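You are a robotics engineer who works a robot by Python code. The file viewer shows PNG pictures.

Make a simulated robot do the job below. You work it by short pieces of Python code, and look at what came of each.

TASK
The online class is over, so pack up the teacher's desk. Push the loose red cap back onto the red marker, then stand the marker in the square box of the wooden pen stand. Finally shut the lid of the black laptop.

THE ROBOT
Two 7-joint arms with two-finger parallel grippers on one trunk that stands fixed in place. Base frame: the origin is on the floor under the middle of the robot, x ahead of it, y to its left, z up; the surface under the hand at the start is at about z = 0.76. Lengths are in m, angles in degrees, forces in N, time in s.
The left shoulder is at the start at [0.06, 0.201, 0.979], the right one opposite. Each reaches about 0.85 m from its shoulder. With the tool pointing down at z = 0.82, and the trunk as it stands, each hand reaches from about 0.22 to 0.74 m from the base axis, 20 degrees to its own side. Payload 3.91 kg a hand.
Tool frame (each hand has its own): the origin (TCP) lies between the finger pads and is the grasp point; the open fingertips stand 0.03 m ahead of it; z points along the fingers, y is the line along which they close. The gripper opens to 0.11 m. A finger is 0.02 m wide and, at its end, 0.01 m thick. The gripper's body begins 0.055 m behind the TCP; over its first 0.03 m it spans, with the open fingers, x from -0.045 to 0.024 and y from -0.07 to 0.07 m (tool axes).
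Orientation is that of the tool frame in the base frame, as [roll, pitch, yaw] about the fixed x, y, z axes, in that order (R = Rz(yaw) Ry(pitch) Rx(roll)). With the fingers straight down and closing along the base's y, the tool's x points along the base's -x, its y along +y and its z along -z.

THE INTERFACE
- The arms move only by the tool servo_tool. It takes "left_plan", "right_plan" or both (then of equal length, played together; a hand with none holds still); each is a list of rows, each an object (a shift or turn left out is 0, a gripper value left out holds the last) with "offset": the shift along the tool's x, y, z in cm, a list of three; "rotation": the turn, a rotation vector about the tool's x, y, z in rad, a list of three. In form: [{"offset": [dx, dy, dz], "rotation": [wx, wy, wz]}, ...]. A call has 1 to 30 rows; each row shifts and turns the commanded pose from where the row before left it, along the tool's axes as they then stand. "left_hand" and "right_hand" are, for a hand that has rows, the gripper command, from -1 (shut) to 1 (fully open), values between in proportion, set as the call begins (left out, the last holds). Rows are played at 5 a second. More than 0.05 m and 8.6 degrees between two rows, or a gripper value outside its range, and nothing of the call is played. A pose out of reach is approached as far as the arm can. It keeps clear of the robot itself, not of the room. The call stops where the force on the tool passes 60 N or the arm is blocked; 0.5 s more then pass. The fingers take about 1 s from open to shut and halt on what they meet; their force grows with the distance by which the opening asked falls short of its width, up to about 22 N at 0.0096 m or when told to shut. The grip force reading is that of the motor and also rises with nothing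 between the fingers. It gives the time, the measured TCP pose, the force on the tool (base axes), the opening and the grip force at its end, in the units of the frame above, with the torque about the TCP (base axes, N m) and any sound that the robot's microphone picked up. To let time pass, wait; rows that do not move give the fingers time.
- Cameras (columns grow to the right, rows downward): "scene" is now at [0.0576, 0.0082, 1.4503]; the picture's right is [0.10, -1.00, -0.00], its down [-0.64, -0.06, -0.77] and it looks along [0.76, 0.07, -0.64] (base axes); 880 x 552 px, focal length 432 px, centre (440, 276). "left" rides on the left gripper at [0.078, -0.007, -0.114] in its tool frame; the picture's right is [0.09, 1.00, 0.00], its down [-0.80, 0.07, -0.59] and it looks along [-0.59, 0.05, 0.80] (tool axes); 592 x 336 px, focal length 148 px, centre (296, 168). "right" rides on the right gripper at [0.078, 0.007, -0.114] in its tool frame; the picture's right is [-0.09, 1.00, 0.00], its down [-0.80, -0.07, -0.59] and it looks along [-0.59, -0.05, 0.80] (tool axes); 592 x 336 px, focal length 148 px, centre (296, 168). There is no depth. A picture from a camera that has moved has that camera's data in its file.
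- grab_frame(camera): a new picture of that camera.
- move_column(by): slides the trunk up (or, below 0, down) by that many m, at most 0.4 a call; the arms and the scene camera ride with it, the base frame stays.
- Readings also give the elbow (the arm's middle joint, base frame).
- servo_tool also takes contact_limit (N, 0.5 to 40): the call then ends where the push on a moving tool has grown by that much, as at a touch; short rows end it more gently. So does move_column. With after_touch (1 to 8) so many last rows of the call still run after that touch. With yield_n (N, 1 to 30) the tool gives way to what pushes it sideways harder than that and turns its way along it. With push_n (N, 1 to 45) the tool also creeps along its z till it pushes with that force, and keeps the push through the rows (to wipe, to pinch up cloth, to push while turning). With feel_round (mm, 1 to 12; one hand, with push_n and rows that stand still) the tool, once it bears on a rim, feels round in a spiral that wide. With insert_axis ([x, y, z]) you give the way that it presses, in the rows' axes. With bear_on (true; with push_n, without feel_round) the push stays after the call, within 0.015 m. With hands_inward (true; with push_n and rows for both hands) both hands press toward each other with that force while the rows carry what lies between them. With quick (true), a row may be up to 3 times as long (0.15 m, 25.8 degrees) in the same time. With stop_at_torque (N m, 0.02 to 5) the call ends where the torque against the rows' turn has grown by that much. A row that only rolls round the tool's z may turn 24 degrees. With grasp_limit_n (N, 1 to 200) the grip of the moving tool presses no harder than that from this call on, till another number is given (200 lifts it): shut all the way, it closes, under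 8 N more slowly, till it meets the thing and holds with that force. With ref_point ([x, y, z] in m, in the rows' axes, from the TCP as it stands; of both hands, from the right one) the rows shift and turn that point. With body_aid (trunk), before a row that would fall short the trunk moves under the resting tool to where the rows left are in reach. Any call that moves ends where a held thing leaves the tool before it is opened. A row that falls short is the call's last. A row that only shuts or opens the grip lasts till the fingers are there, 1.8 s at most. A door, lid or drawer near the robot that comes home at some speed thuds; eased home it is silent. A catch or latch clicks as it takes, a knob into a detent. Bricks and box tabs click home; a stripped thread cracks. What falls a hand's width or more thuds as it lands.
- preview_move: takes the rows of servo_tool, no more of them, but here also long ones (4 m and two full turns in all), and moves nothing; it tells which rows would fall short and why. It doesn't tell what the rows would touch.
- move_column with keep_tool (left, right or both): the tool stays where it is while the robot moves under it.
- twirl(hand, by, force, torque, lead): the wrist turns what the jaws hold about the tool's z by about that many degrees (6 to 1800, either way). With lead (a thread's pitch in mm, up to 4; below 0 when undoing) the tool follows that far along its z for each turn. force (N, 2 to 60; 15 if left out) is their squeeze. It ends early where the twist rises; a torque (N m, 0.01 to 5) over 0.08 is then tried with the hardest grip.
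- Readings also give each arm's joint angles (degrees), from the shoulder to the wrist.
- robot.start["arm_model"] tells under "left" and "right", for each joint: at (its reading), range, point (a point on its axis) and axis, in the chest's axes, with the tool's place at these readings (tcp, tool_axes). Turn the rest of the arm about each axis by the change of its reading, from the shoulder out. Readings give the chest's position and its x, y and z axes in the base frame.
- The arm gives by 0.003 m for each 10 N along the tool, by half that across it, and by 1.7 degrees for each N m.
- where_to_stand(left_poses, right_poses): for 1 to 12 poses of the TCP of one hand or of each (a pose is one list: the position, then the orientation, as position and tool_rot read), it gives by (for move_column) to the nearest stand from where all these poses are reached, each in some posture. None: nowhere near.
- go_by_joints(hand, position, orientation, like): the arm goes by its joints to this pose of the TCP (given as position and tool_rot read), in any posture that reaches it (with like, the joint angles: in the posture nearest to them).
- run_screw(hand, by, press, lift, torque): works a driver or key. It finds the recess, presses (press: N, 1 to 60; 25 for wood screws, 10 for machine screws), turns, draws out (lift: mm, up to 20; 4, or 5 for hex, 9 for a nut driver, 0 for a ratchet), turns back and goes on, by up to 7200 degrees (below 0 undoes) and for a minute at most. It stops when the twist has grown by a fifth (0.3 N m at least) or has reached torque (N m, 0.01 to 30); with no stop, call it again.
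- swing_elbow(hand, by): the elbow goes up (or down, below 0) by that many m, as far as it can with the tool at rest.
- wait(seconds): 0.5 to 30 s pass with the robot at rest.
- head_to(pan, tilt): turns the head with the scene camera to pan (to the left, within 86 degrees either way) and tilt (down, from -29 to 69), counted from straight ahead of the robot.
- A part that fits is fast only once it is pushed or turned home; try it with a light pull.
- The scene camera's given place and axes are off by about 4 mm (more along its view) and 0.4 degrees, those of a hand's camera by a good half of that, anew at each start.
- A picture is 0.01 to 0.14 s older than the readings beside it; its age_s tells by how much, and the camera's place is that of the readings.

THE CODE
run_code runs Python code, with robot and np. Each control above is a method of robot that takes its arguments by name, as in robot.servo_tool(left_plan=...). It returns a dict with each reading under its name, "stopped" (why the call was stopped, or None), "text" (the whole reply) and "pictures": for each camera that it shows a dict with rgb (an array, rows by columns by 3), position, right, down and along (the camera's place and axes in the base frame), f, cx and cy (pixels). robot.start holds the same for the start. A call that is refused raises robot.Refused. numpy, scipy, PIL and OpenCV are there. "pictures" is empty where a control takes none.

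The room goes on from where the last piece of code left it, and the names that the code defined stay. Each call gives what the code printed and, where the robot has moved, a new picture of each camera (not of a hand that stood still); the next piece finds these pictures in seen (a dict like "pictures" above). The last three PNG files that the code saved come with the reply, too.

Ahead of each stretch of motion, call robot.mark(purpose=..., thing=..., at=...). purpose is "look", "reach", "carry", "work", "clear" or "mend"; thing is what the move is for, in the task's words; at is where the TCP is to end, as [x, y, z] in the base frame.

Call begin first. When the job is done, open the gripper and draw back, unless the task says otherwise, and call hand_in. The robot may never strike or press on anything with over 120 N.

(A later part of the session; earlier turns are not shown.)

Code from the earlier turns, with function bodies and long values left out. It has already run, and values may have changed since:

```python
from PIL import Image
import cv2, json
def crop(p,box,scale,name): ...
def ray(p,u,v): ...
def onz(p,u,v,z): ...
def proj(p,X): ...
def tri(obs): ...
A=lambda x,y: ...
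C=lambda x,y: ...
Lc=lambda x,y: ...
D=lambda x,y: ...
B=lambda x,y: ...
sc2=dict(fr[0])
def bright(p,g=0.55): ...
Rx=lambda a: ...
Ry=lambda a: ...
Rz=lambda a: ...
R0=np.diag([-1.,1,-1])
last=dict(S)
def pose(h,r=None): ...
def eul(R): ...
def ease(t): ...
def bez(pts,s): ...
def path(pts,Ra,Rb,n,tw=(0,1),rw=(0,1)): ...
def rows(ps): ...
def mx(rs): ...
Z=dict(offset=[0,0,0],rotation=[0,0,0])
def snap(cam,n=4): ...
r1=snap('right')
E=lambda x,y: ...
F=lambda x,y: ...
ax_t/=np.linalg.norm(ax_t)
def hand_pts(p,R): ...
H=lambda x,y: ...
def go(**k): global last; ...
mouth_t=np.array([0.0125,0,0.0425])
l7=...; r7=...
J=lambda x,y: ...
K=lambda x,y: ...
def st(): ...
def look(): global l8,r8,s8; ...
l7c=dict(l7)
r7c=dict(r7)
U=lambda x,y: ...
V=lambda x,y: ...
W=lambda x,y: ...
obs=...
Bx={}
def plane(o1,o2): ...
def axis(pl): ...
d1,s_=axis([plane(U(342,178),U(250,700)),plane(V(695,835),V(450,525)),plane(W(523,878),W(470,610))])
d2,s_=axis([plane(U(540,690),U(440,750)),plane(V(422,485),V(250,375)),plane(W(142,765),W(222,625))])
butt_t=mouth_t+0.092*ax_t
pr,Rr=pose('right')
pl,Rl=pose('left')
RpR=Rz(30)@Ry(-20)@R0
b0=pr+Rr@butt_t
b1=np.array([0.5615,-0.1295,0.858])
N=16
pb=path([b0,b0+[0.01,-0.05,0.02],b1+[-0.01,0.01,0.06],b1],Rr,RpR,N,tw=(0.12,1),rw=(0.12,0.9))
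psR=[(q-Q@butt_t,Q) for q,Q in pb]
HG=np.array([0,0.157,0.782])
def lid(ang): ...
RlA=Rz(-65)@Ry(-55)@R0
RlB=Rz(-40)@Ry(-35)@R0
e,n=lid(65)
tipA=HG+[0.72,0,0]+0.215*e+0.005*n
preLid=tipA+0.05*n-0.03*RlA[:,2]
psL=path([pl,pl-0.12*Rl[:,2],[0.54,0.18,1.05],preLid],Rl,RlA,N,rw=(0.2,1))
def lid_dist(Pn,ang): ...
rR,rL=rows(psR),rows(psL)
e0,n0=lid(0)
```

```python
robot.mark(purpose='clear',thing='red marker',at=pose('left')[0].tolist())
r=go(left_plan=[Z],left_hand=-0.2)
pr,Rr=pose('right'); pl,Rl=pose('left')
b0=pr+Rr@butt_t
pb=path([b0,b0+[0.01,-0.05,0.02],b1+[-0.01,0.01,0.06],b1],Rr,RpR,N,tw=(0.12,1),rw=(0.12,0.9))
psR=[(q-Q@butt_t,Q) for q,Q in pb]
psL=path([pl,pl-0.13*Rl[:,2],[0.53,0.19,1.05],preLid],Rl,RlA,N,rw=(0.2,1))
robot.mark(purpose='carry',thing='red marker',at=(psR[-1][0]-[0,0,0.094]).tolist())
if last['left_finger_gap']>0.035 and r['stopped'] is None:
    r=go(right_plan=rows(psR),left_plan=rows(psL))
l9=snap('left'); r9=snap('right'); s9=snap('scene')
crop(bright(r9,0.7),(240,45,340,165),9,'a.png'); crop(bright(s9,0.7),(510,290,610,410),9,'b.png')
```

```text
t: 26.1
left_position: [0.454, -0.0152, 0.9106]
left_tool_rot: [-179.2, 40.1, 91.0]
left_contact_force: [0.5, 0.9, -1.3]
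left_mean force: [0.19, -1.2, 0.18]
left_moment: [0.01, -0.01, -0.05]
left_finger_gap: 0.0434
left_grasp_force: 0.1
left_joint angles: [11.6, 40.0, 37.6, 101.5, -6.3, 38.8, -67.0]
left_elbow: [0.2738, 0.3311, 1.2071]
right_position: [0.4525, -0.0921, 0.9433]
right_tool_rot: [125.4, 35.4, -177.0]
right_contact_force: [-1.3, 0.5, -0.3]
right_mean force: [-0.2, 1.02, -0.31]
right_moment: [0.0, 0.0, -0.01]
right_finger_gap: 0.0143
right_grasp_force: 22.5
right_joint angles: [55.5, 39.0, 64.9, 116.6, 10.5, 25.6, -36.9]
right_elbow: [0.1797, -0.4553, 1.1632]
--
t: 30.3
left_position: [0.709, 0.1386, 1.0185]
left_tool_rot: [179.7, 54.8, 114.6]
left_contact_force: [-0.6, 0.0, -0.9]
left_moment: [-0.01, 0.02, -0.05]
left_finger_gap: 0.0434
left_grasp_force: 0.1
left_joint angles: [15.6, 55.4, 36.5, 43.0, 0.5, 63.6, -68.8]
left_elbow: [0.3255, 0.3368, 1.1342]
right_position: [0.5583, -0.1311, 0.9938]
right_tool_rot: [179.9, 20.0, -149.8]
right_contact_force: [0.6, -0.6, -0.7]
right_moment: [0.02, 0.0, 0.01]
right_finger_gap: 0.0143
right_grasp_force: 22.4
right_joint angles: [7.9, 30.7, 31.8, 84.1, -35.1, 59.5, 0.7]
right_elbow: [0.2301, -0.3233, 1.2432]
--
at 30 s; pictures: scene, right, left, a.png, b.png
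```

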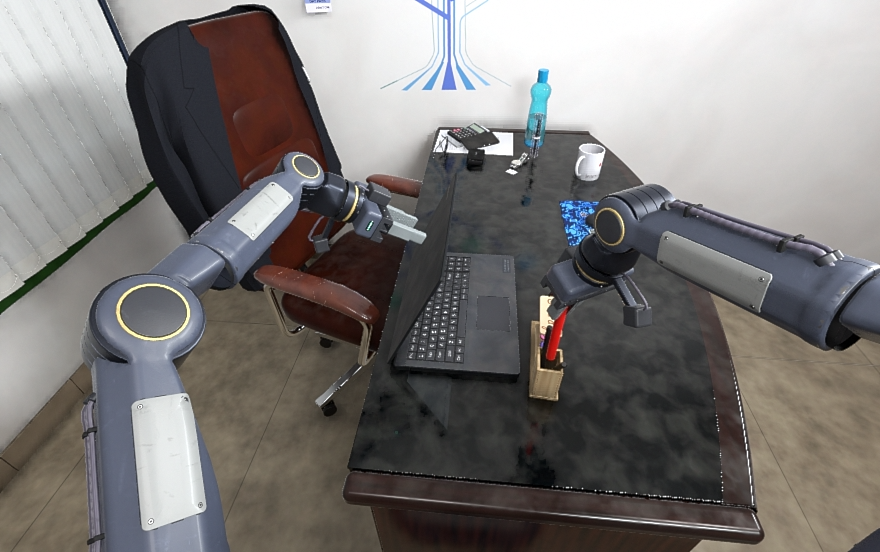

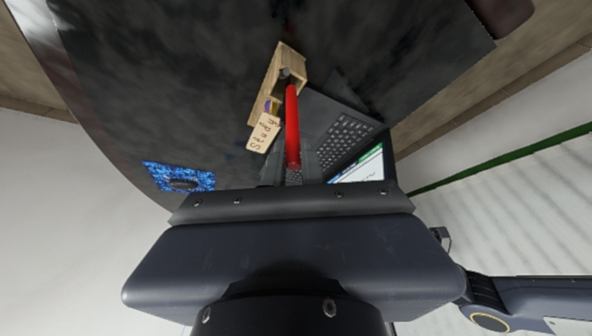

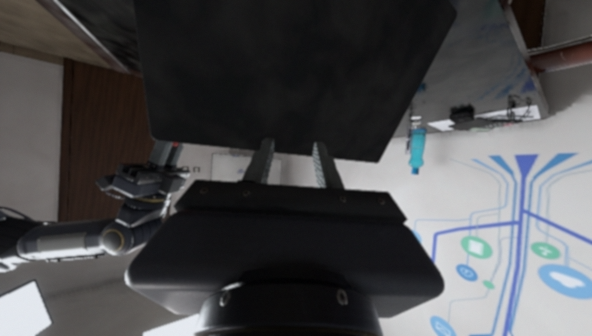

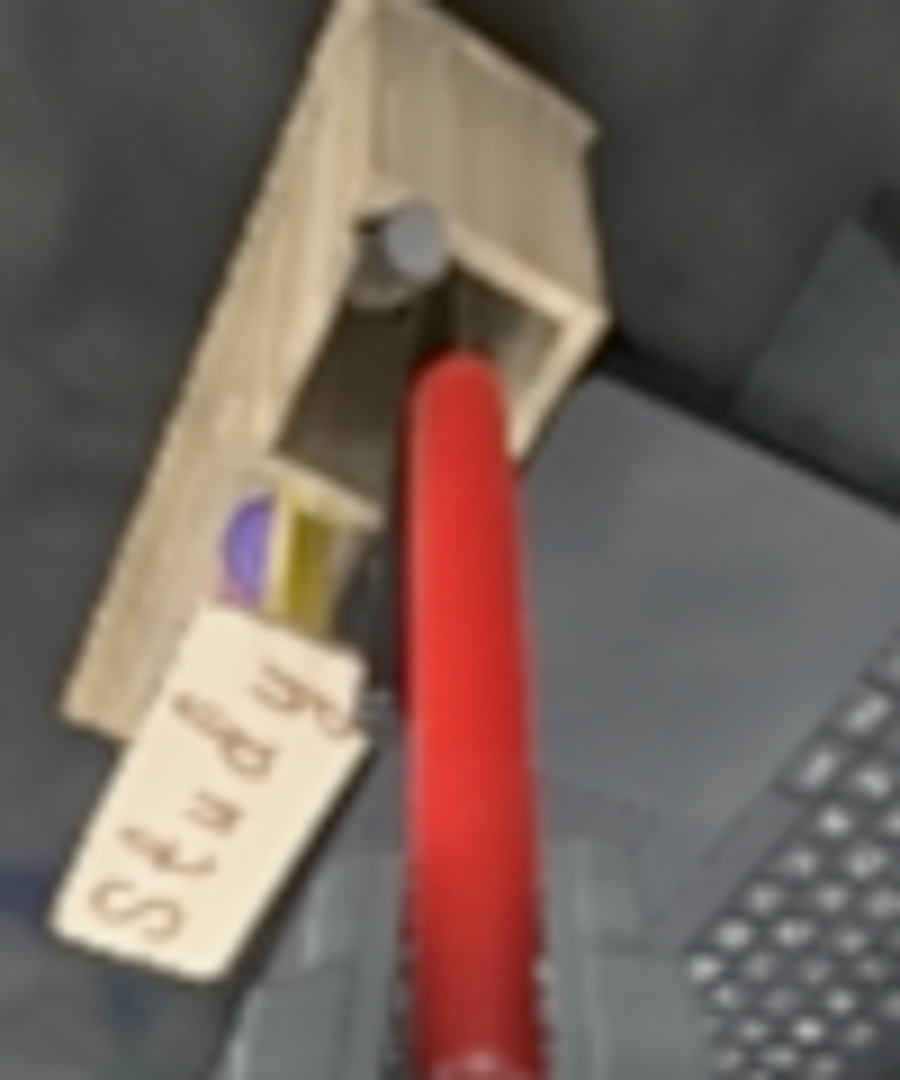

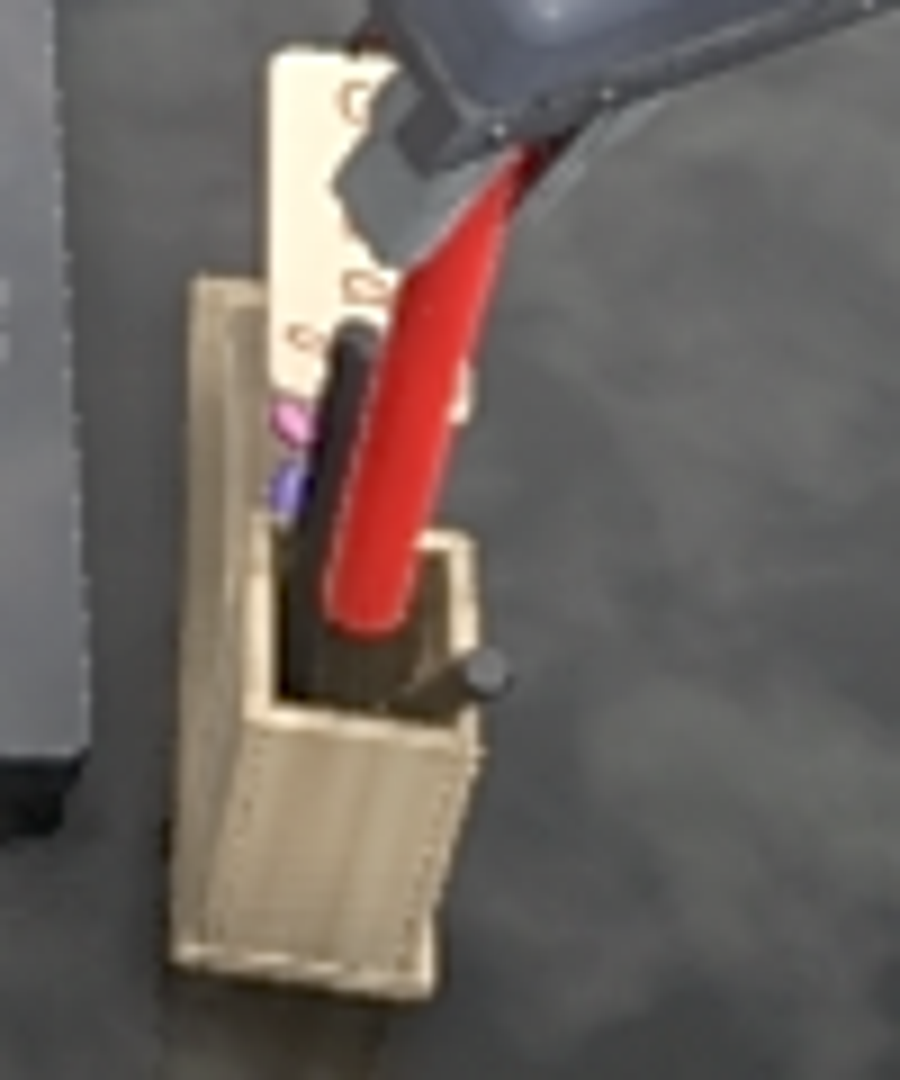

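```python
Q1=lambda x,y:(r9,240+x/9,45+y/9)
Q2=lambda x,y:(s9,510+x/9,290+y/9)
obs=dict(nl=[Q1(610,318),Q2(245,718)],nr=[Q1(380,188),Q2(478,748)],fr=[Q1(235,468),Q2(472,534)],nli=[Q1(563,325),Q2(277,698)],fri=[Q1(272,450),Q2(446,552)],p2=[Q1(416,240),Q2(487,672)],p1=[Q1(378,700),Q2(357,340)],butt=[Q1(457,392),Q2(367,603)])
Y={}
for k,v in obs.items():
    Y[k],e=tri(v); print(k,Y[k],e)
u=Y['fr']-Y['nr']; u[2]=0; u/=np.linalg.norm(u); w=np.array([u[1],-u[0],0])
for k in Y: d=Y[k]-Y['nl']; print(k,np.round([d@u*1e3,d@w*1e3,d[2]*1e3],1))
pr,Rr=pose('right'); print(pr+Rr@butt_t,Rr@ax_t)
for z in (0.838,0.843):
  for i in (0,1):
    d=onz(*obs['butt'][i],0.858)-onz(*obs['nl'][i],z); print(z,i,d@u,d@w)
print((proj(s9,Y['butt']+[0,0,0.09])-[510,290])*9,(proj(r9,Y['butt']+[0,0,0.09])-[240,45])*9)
```

```text
nl [ 0.5439 -0.1126  0.8447] [array([-0.5, -3. ]), array([-1.2, -1.9])]
nr [ 0.5409 -0.1549  0.8457] [array([-1.5, -4.4]), array([-2.1, -2.4])]
fr [ 0.592  -0.161   0.8479] [array([-0.6, -2.7]), array([-1.1, -1.9])]
nli [ 0.5481 -0.1191  0.8457] [array([-0.5, -2.6]), array([-1.1, -1.7])]
fri [ 0.5874 -0.1557  0.8465] [array([-0.6, -2.4]), array([-1. , -1.7])]
p2 [ 0.5341 -0.1512  0.8756] [array([-1.1, -3.8]), array([-1.6, -1.9])]
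p1 [ 0.5931 -0.132   0.8972] [array([ 0. , -0.9]), array([-0.2, -0.7])]
butt [ 0.5565 -0.1344  0.8649] [array([-0.4, -2.2]), array([-0.8, -1.4])]
nl [0. 0. 0.]
nr [ 2.1 42.3  1. ]
fr [53.4 42.3  3.2]
nli [4.9 6.  1. ]
fri [48.3 37.7  1.8]
p2 [-5.2 39.5 30.9]
p1 [51.2 13.4 52.5]
butt [15.  20.1 20.2]
[ 0.5607 -0.1294  0.8576] [ 0.0007  0.0023 -1.    ]
0.838 0 0.015165190095265057 0.021466582487944856
0.838 1 0.016558013869210738 0.019659541393559667
0.843 0 0.01692383449472322 0.01969857976995263
0.843 1 0.020616896872833645 0.020195033882851935
[442.9    261.2531] [463.3142 778.0482]
at 30 s; pictures: none, as the robot has not moved
```

```python
pr,Rr=pose('right')
corr=0.001*u-0.003*w
ps=[(pr+corr*min(i/3,1)+np.array([0,0,-0.005*i]),Rr) for i in range(18)]
for i in range(6): ps.append((ps[-1][0]+[0,0,-0.0025],Rr))
robot.mark(purpose='carry',thing='red marker',at=(pr+corr-[0,0,0.095]).tolist())
r=go(right_plan=rows(ps),contact_limit=2)
pr,Rr=pose('right'); print(pr+Rr@butt_t)
r10=snap('right'); s10=snap('scene')
crop(bright(r10,0.7),(220,65,360,195),7,'a.png'); crop(bright(s10,0.7),(510,290,610,410),9,'b.png')
```

```text
t: 35.5
left_position: [0.7111, 0.1388, 1.0186]
left_tool_rot: [179.7, 54.8, 114.6]
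left_contact_force: [-0.2, 0.4, 0.1]
left_moment: [0.05, -0.03, 0.01]
left_finger_gap: 0.0434
left_grasp_force: 0.0
left_joint angles: [15.6, 55.3, 36.5, 43.1, 0.5, 63.5, -68.7]
left_elbow: [0.3292, 0.3385, 1.1325]
right_position: [0.5601, -0.1279, 0.8985]
right_tool_rot: [180.0, 20.0, -149.8]
right_contact_force: [-0.6, 0.0, 0.6]
right_moment: [0.03, 0.01, 0.0]
right_finger_gap: 0.0143
right_grasp_force: 22.0
right_joint angles: [9.4, 37.2, 27.7, 91.7, -41.7, 46.0, 5.4]
right_elbow: [0.261, -0.3249, 1.2188]
stopped in row 23 (right hand): the force on the tool changed by as much as was asked; the commanded pose now lies on the row's line, as far along as the tool got
--
[ 0.5626 -0.1264  0.7623]
at 35 s; pictures: scene, right, a.png, b.png
```

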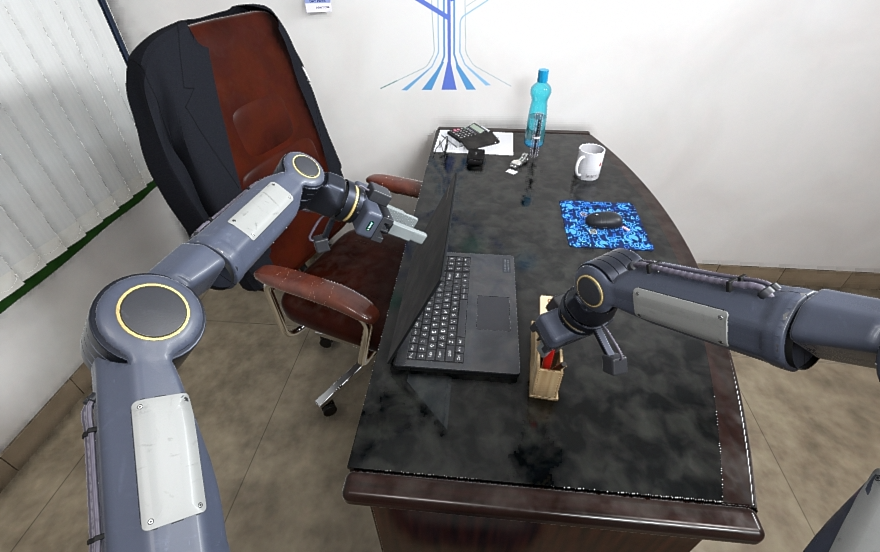

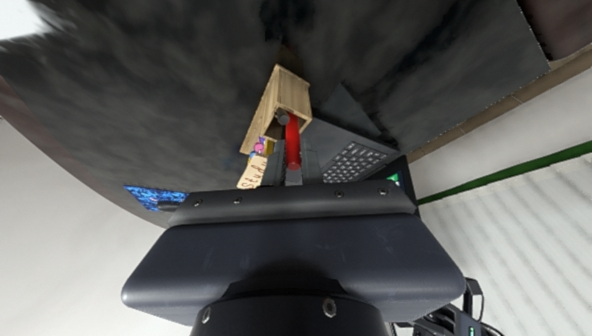

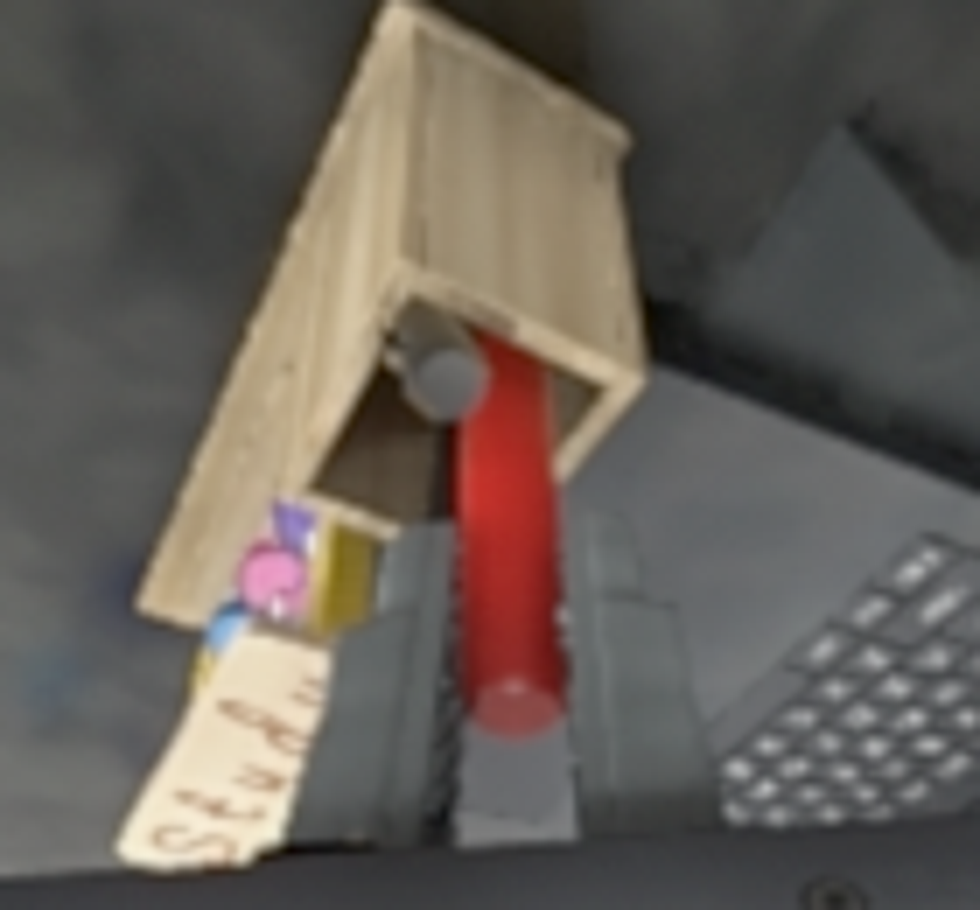

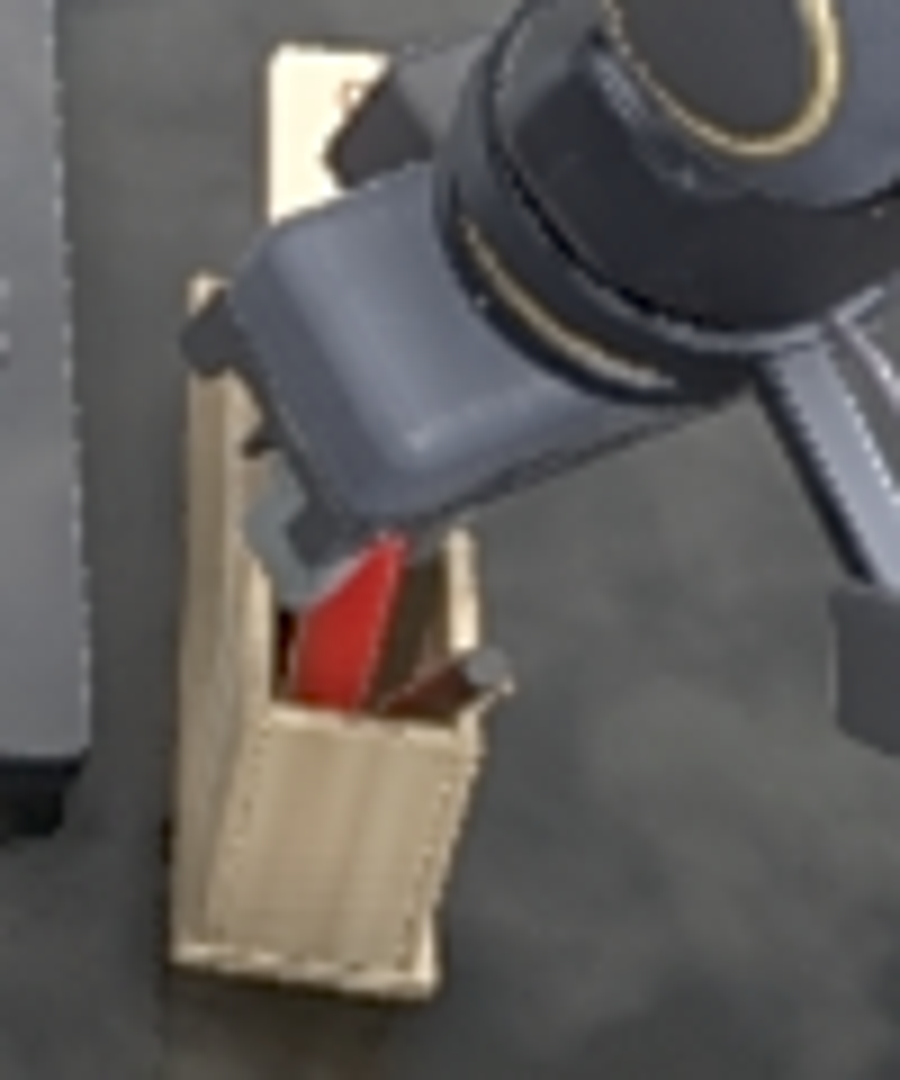

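```python
l10=snap('left',6); l10c=dict(l10); l10c['cx']-=3.4; l10c['cy']+=1
crop(bright(l10,0.5),(110,0,490,190),3,'a.png')
print(tri([(l10c,152,139),B(325,562)]),tri([(l10c,379,163),B(385,135)]))
crop(bright(s10,0.5),(375,230,475,390),7,'b.png')
crop(bright(r1,0.5),(230,120,340,190),9,'c.png')
```

```text
(array([0.5841, 0.0554, 1.0007]), [array([-3.3, -3.1]), array([ 0.7, -2.2])]) (array([0.9612, 0.0598, 0.9988]), [array([-1.4, -1.8]), array([-1. , -1.9])])
at 35 s; pictures: a.png, b.png, c.png
```

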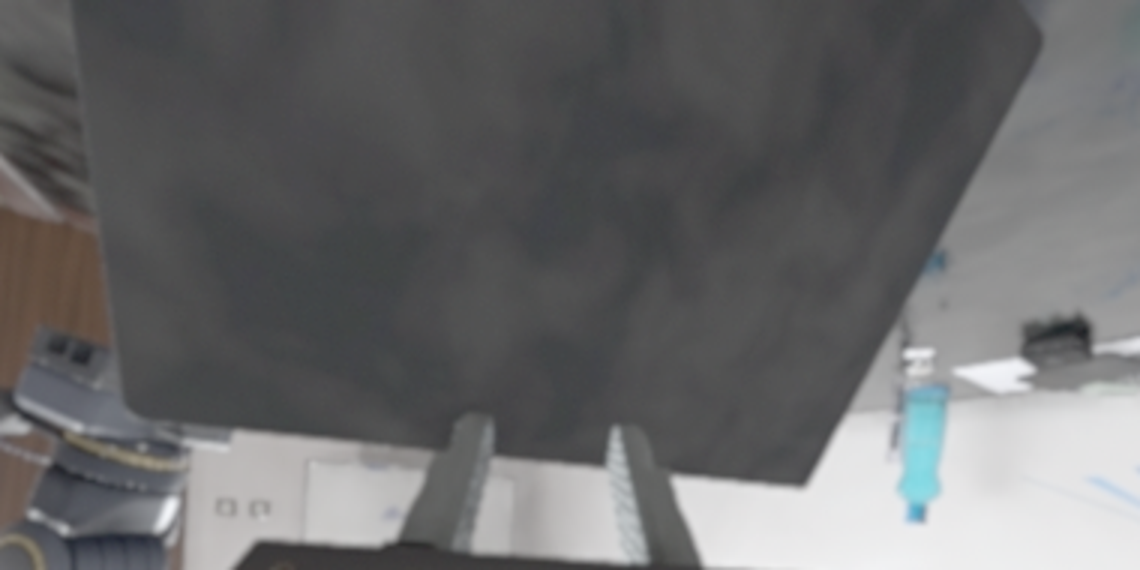

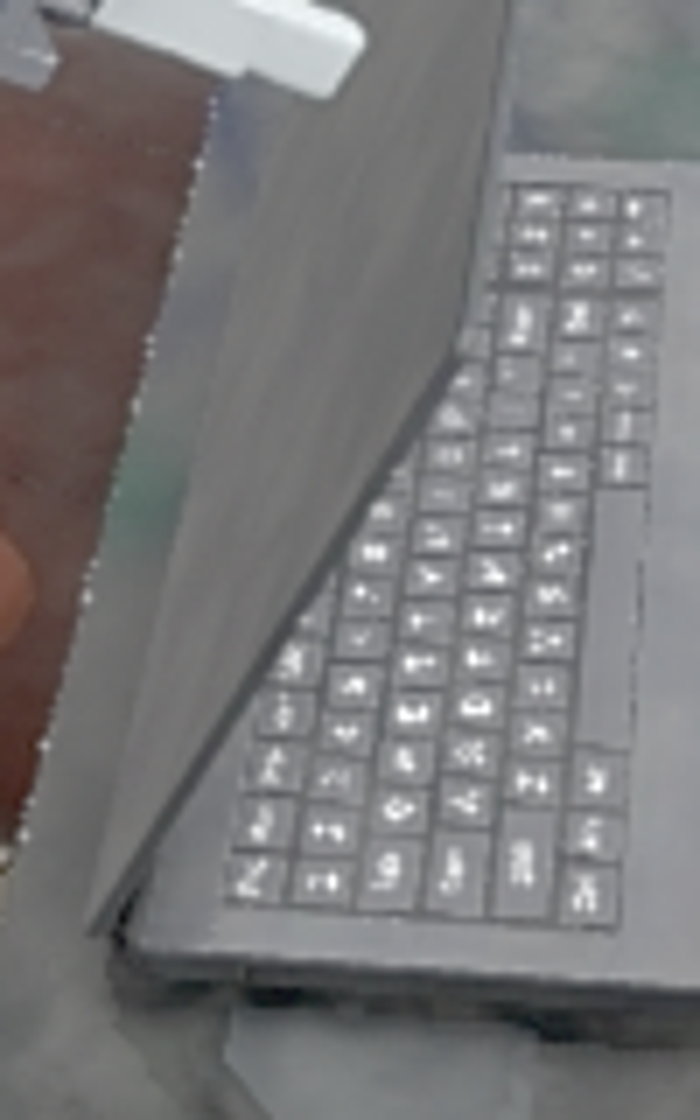

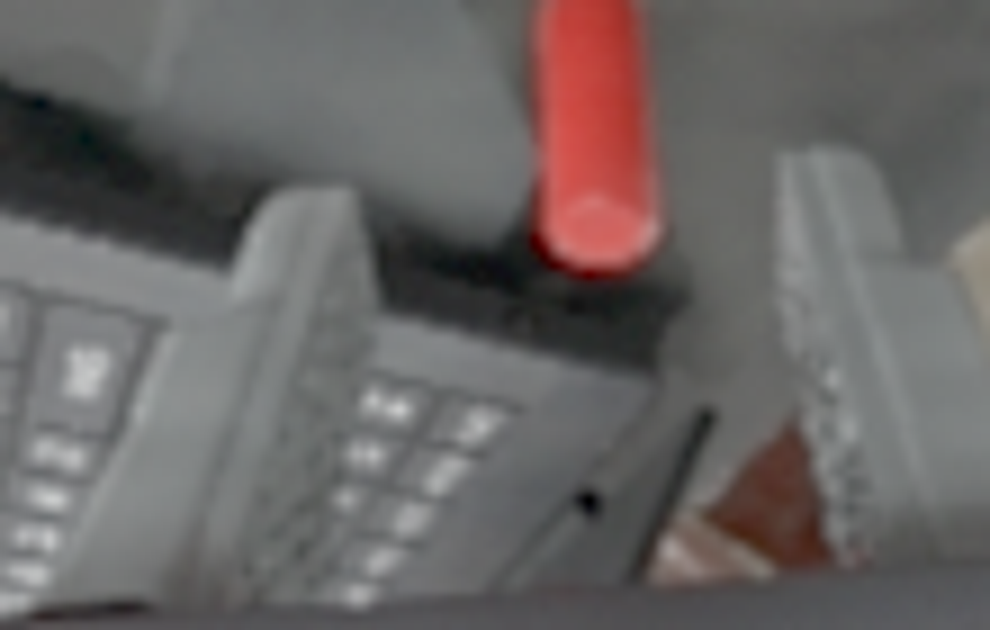

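```python
HG=np.array([0,0.153,0.777]); TL=0.007
RlB=Rz(-65)@Ry(-38)@R0
cor=np.array([[x,y,0.03] for x in(-0.009,0.009) for y in(-0.009,0.009)])
def lidpose(ang,gap=0,rad=0.212):
    Rm=Rz(-65)@Ry(-(38+17*np.clip(ang/65,0,1)))@R0
    e,n=lid(ang); c=cor@Rm.T; low=(c@n).min()-0.03*Rm[:,2]@n
    return HG+[0.72,0,0]+rad*e+(TL+gap-low)*n-0.03*Rm[:,2],Rm
pr,Rr=pose('right'); pl,Rl=pose('left')
restR=np.array([0.47,-0.23,1.03])
N=10
psR=path([pr,pr+[0,0,0.06],pr+[-0.02,-0.015,0.12],restR],Rr,Rr,N)
pA,RA=lidpose(65,0.015)
psL=path([pl,pA],Rl,RA,N,tw=(0.4,1))
t=robot.preview_move(right_plan=rows(psR),left_plan=rows(psL))['text']; print(t,pA)
print(robot.preview_move(left_plan=rows([(pl,Rl)]+[lidpose(g) for g in np.linspace(65,-2,20)]))['text'])
robot.mark(purpose='clear',thing='red marker',at=restR.tolist())
r=go(right_plan=[Z],right_hand=-0.33)
if last['right_finger_gap']>0.03:
    r=go(right_plan=rows(psR),left_plan=rows(psL),left_hand=-0.95)
r11=snap('right'); s11=snap('scene')
crop(bright(r11,0.7),(260,65,400,195),7,'a.png'); crop(bright(s11,0.7),(510,290,610,410),9,'b.png')
```

```text
every row is in reach [0.7096 0.1098 0.9976]
every row is in reach
t: 36.2
left_position: [0.7111, 0.1388, 1.0187]
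left_tool_rot: [179.7, 54.8, 114.6]
left_contact_force: [0.0, 0.5, 0.5]
left_mean force: [0.15, -0.5, 0.04]
left_moment: [0.02, 0.02, 0.01]
left_finger_gap: 0.0434
left_grasp_force: 0.1
left_joint angles: [15.6, 55.3, 36.5, 43.2, 0.5, 63.5, -68.7]
left_elbow: [0.3292, 0.3385, 1.1325]
right_position: [0.5601, -0.1278, 0.8987]
right_tool_rot: [179.8, 19.8, -149.8]
right_contact_force: [-0.2, 0.3, -0.1]
right_mean force: [-0.14, -0.16, -0.21]
right_moment: [0.01, 0.0, 0.0]
right_finger_gap: 0.0362
right_grasp_force: 0.1
right_joint angles: [9.3, 37.2, 27.7, 91.7, -41.7, 46.1, 5.4]
right_elbow: [0.261, -0.3249, 1.2188]
--
t: 38.6
left_position: [0.7095, 0.1087, 0.9972]
left_tool_rot: [179.7, 54.8, 114.7]
left_contact_force: [-0.1, -0.7, 0.2]
left_moment: [0.0, -0.01, -0.03]
left_finger_gap: 0.0033
left_grasp_force: 0.0
left_joint angles: [14.4, 56.3, 36.1, 47.4, 0.3, 58.0, -68.3]
left_elbow: [0.3316, 0.3324, 1.1296]
right_position: [0.4702, -0.2302, 1.0303]
right_tool_rot: [179.9, 20.0, -149.8]
right_contact_force: [-0.6, -0.2, 0.5]
right_moment: [-0.01, 0.0, -0.01]
right_finger_gap: 0.0362
right_grasp_force: 0.1
right_joint angles: [25.7, 9.5, 33.9, 97.1, -19.1, 60.0, -18.7]
right_elbow: [0.1069, -0.3391, 1.2828]
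--
at 39 s; pictures: scene, right, left, a.png, b.png
```

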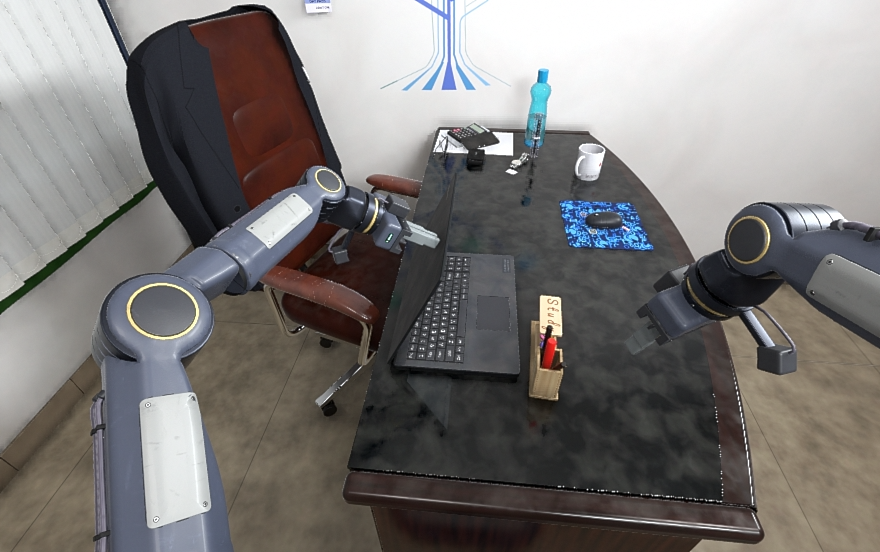

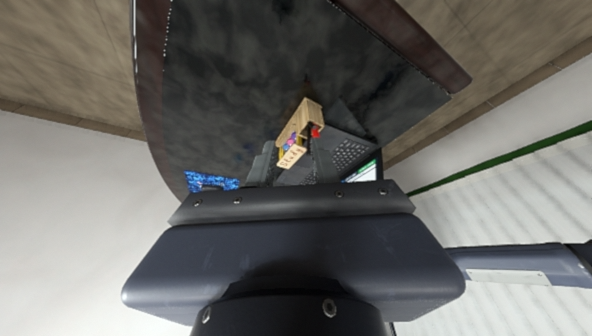

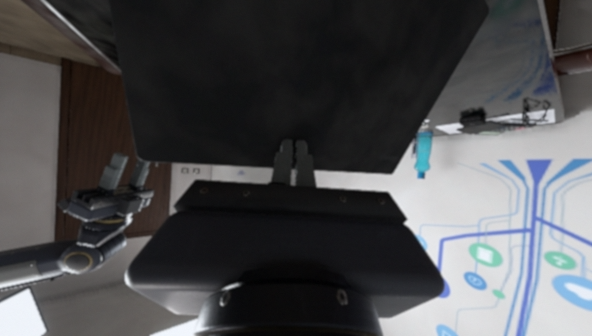

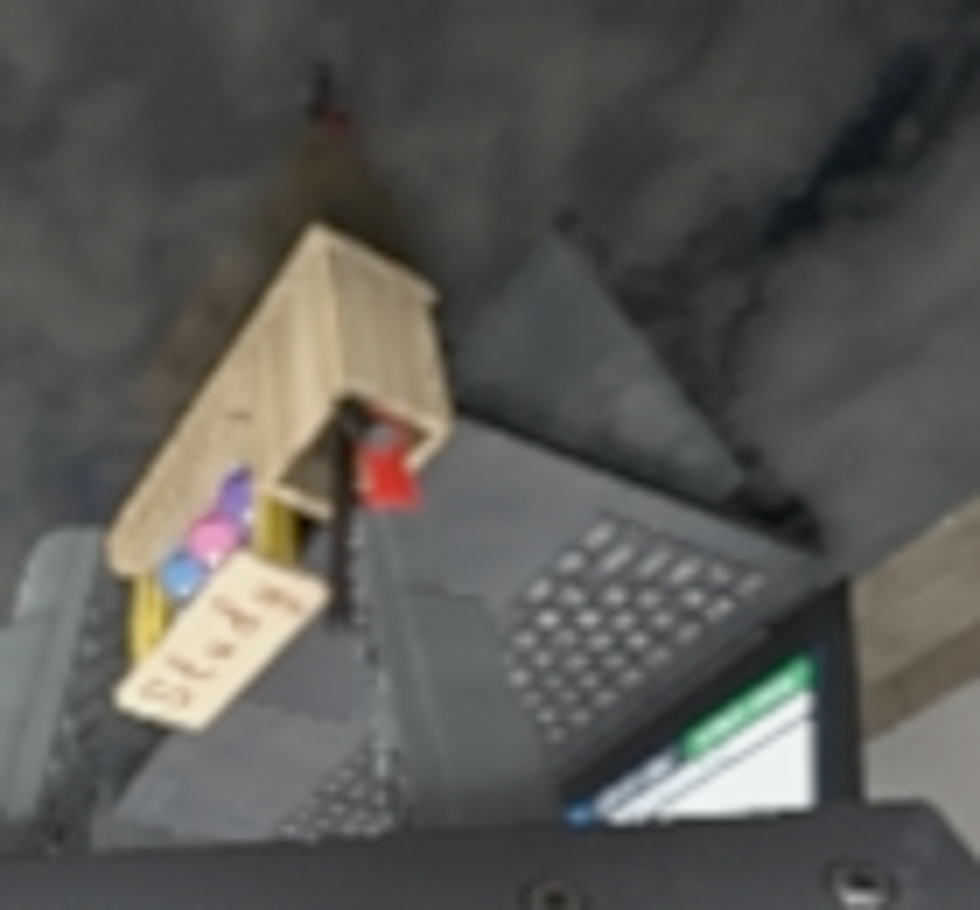

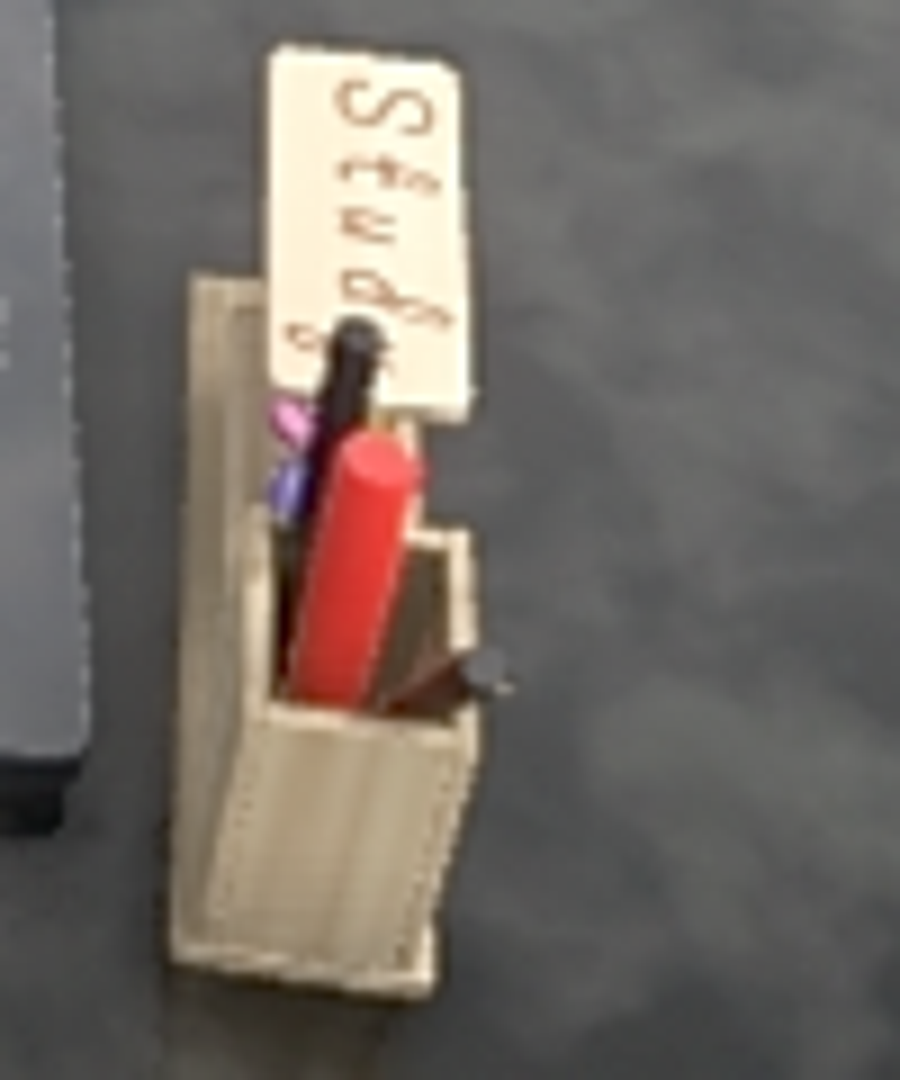

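```python
robot.mark(purpose='work',thing='lid of the black laptop',at=lidpose(0)[0].tolist())
pl,Rl=pose('left')
r=go(left_plan=rows([(pl,Rl)]+[lidpose(g) for g in (67.5,66,64.5,63,61,59,57)]))
s12=snap('scene')
def side(p,q,box,sc_,name,g=0.55):
    ims=[Image.fromarray(bright(x,g)['rgb']).crop(box) for x in (p,q)]
    ims=[np.array(i.resize((int(i.width*sc_),int(i.height*sc_)),Image.BICUBIC)) for i in ims]
    Image.fromarray(np.hstack(ims)).save(name)
side(s11,s12,(375,220,575,410),3.5,'a.png')
def shift(p,q,box):
    f=lambda x:cv2.cvtColor(x['rgb'],cv2.COLOR_RGB2GRAY)[box[1]:box[3],box[0]:box[2]].astype(np.float32)
    return cv2.phaseCorrelate(f(p),f(q))
print(shift(s11,s12,(425,325,470,370)),shift(s11,s12,(525,290,570,405)))
```

```text
t: 40.4
left_position: [0.7104, 0.0697, 0.9789]
left_tool_rot: [-180.0, 53.1, 114.9]
left_contact_force: [-0.4, 1.9, 0.9]
left_moment: [0.03, 0.0, -0.01]
left_finger_gap: 0.0031
left_grasp_force: 0.0
left_joint angles: [10.4, 57.9, 34.0, 48.8, -1.3, 54.1, -65.4]
left_elbow: [0.3402, 0.3136, 1.1287]
right_position: [0.4702, -0.2301, 1.0303]
right_tool_rot: [179.9, 19.9, -149.9]
right_contact_force: [-0.8, -0.7, 1.1]
right_moment: [-0.01, -0.01, 0.0]
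right_finger_gap: 0.0362
right_grasp_force: 0.0
right_joint angles: [25.6, 9.5, 33.9, 97.1, -19.2, 60.0, -18.6]
right_elbow: [0.1069, -0.3391, 1.2828]
--
((0.49229040901548515, 0.5122026062489198), 0.8375833274700023) ((0.41259051565288374, -0.04940005540012038), 0.9930496487794099)
at 40 s; pictures: scene, left, a.png
```

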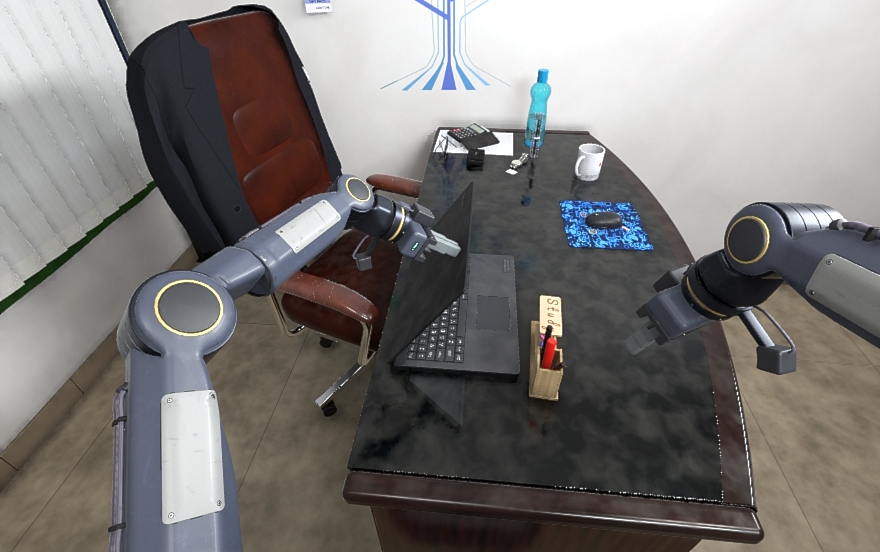

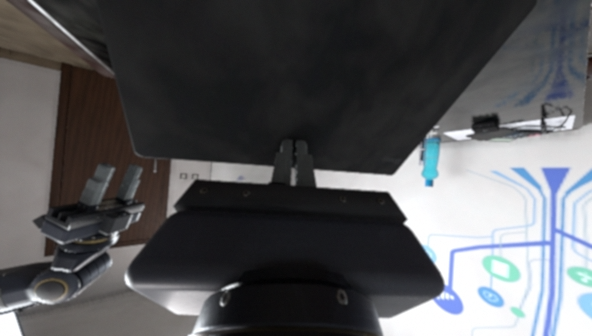

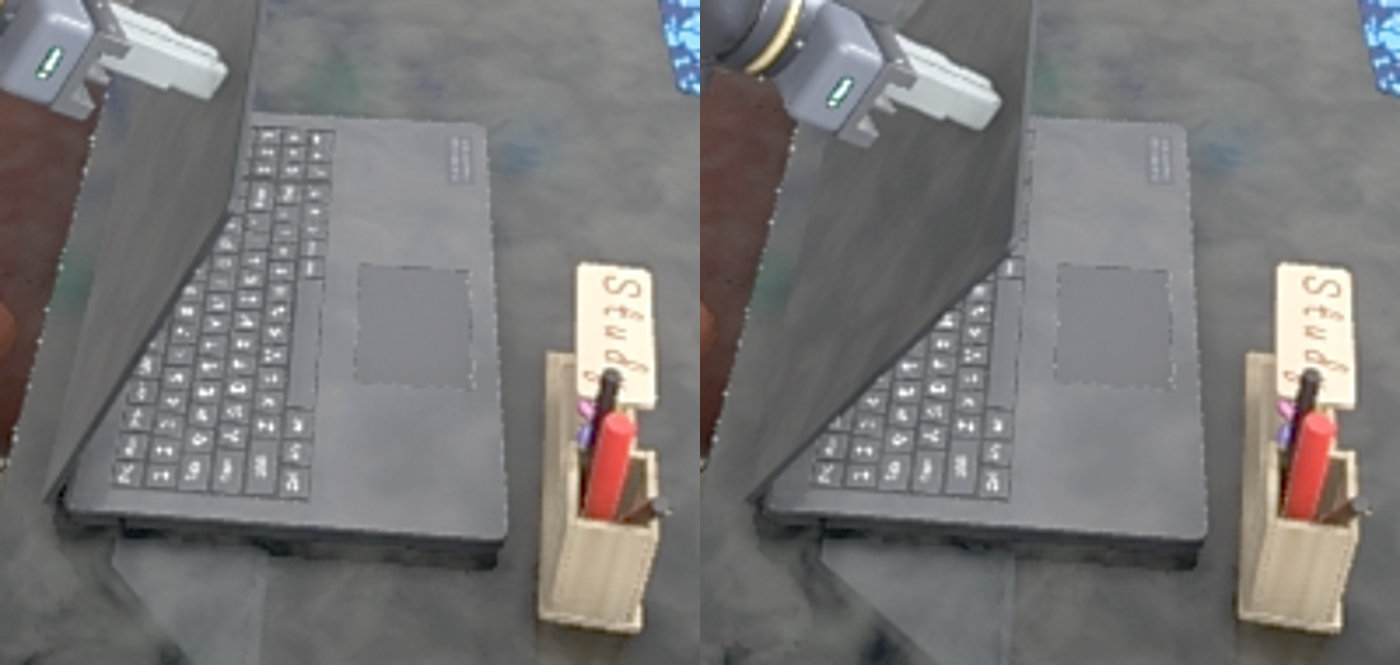

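```python
pl,Rl=pose('left')
angs=57-(57-6)*ease(np.linspace(0,1,17)[1:])
r=go(left_plan=rows([lidpose(57)]+[lidpose(g) for g in angs]))
if r['stopped'] is None and np.linalg.norm(r['left_contact_force'])<5:
    r=go(left_plan=rows([lidpose(g) for g in [6,5,4,3,2.2,1.5,0.9,0.3,-0.3,-0.9,-1.5,-2.1,-2.7,-3.3]]),contact_limit=5)
s13=snap('scene'); r13=snap('right'); l13=snap('left')
side(s11,s13,(375,220,575,410),3.5,'a.png')
crop(bright(r13,0.5),(290,85,410,185),8,'b.png')
crop(bright(s13,0.45),(380,340,540,400),8,'c.png')
pl,Rl=pose('left'); print((pl+cor@Rl.T))
```

```text
t: 44.3
left_position: [0.7117, -0.0403, 0.8352]
left_tool_rot: [-179.9, 39.8, 114.9]
left_contact_force: [0.7, 0.4, -0.2]
left_moment: [0.01, 0.0, -0.01]
left_finger_gap: 0.0033
left_grasp_force: 0.3
left_joint angles: [-3.9, 73.5, 22.1, 42.6, -9.2, 46.8, -55.8]
left_elbow: [0.3823, 0.2149, 1.0756]
right_position: [0.4703, -0.2305, 1.0302]
right_tool_rot: [179.9, 19.9, -149.9]
right_contact_force: [0.1, -0.8, 0.2]
right_moment: [0.03, -0.01, 0.02]
right_finger_gap: 0.0362
right_grasp_force: 0.1
right_joint angles: [25.6, 9.5, 33.9, 97.1, -19.1, 60.0, -18.6]
right_elbow: [0.1069, -0.3391, 1.2828]
--
t: 47.0
left_position: [0.7125, -0.0425, 0.8145]
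left_tool_rot: [-179.9, 38.2, 115.0]
left_contact_force: [0.1, 0.0, 0.7]
left_moment: [-0.02, 0.01, 0.0]
left_finger_gap: 0.0033
left_grasp_force: 0.6
left_joint angles: [-4.6, 76.1, 21.0, 40.2, -9.9, 47.4, -55.7]
left_elbow: [0.3861, 0.2025, 1.0604]
right_position: [0.4704, -0.2304, 1.0302]
right_tool_rot: [179.9, 19.9, -149.9]
right_contact_force: [0.0, -0.1, 0.3]
right_moment: [-0.01, 0.0, 0.01]
right_finger_gap: 0.0362
right_grasp_force: 0.0
right_joint angles: [25.6, 9.5, 33.9, 97.1, -19.2, 60.0, -18.6]
right_elbow: [0.1069, -0.3391, 1.2828]
stopped in row 11 (left hand): the force on the tool changed by as much as was asked; the commanded pose now lies on the row's line, as far along as the tool got
--
[[ 0.7151 -0.0695  0.7965]
 [ 0.7314 -0.062   0.7965]
 [ 0.7091 -0.0567  0.7854]
 [ 0.7255 -0.0491  0.7853]]
at 47 s; pictures: scene, left, a.png, b.png, c.png
```

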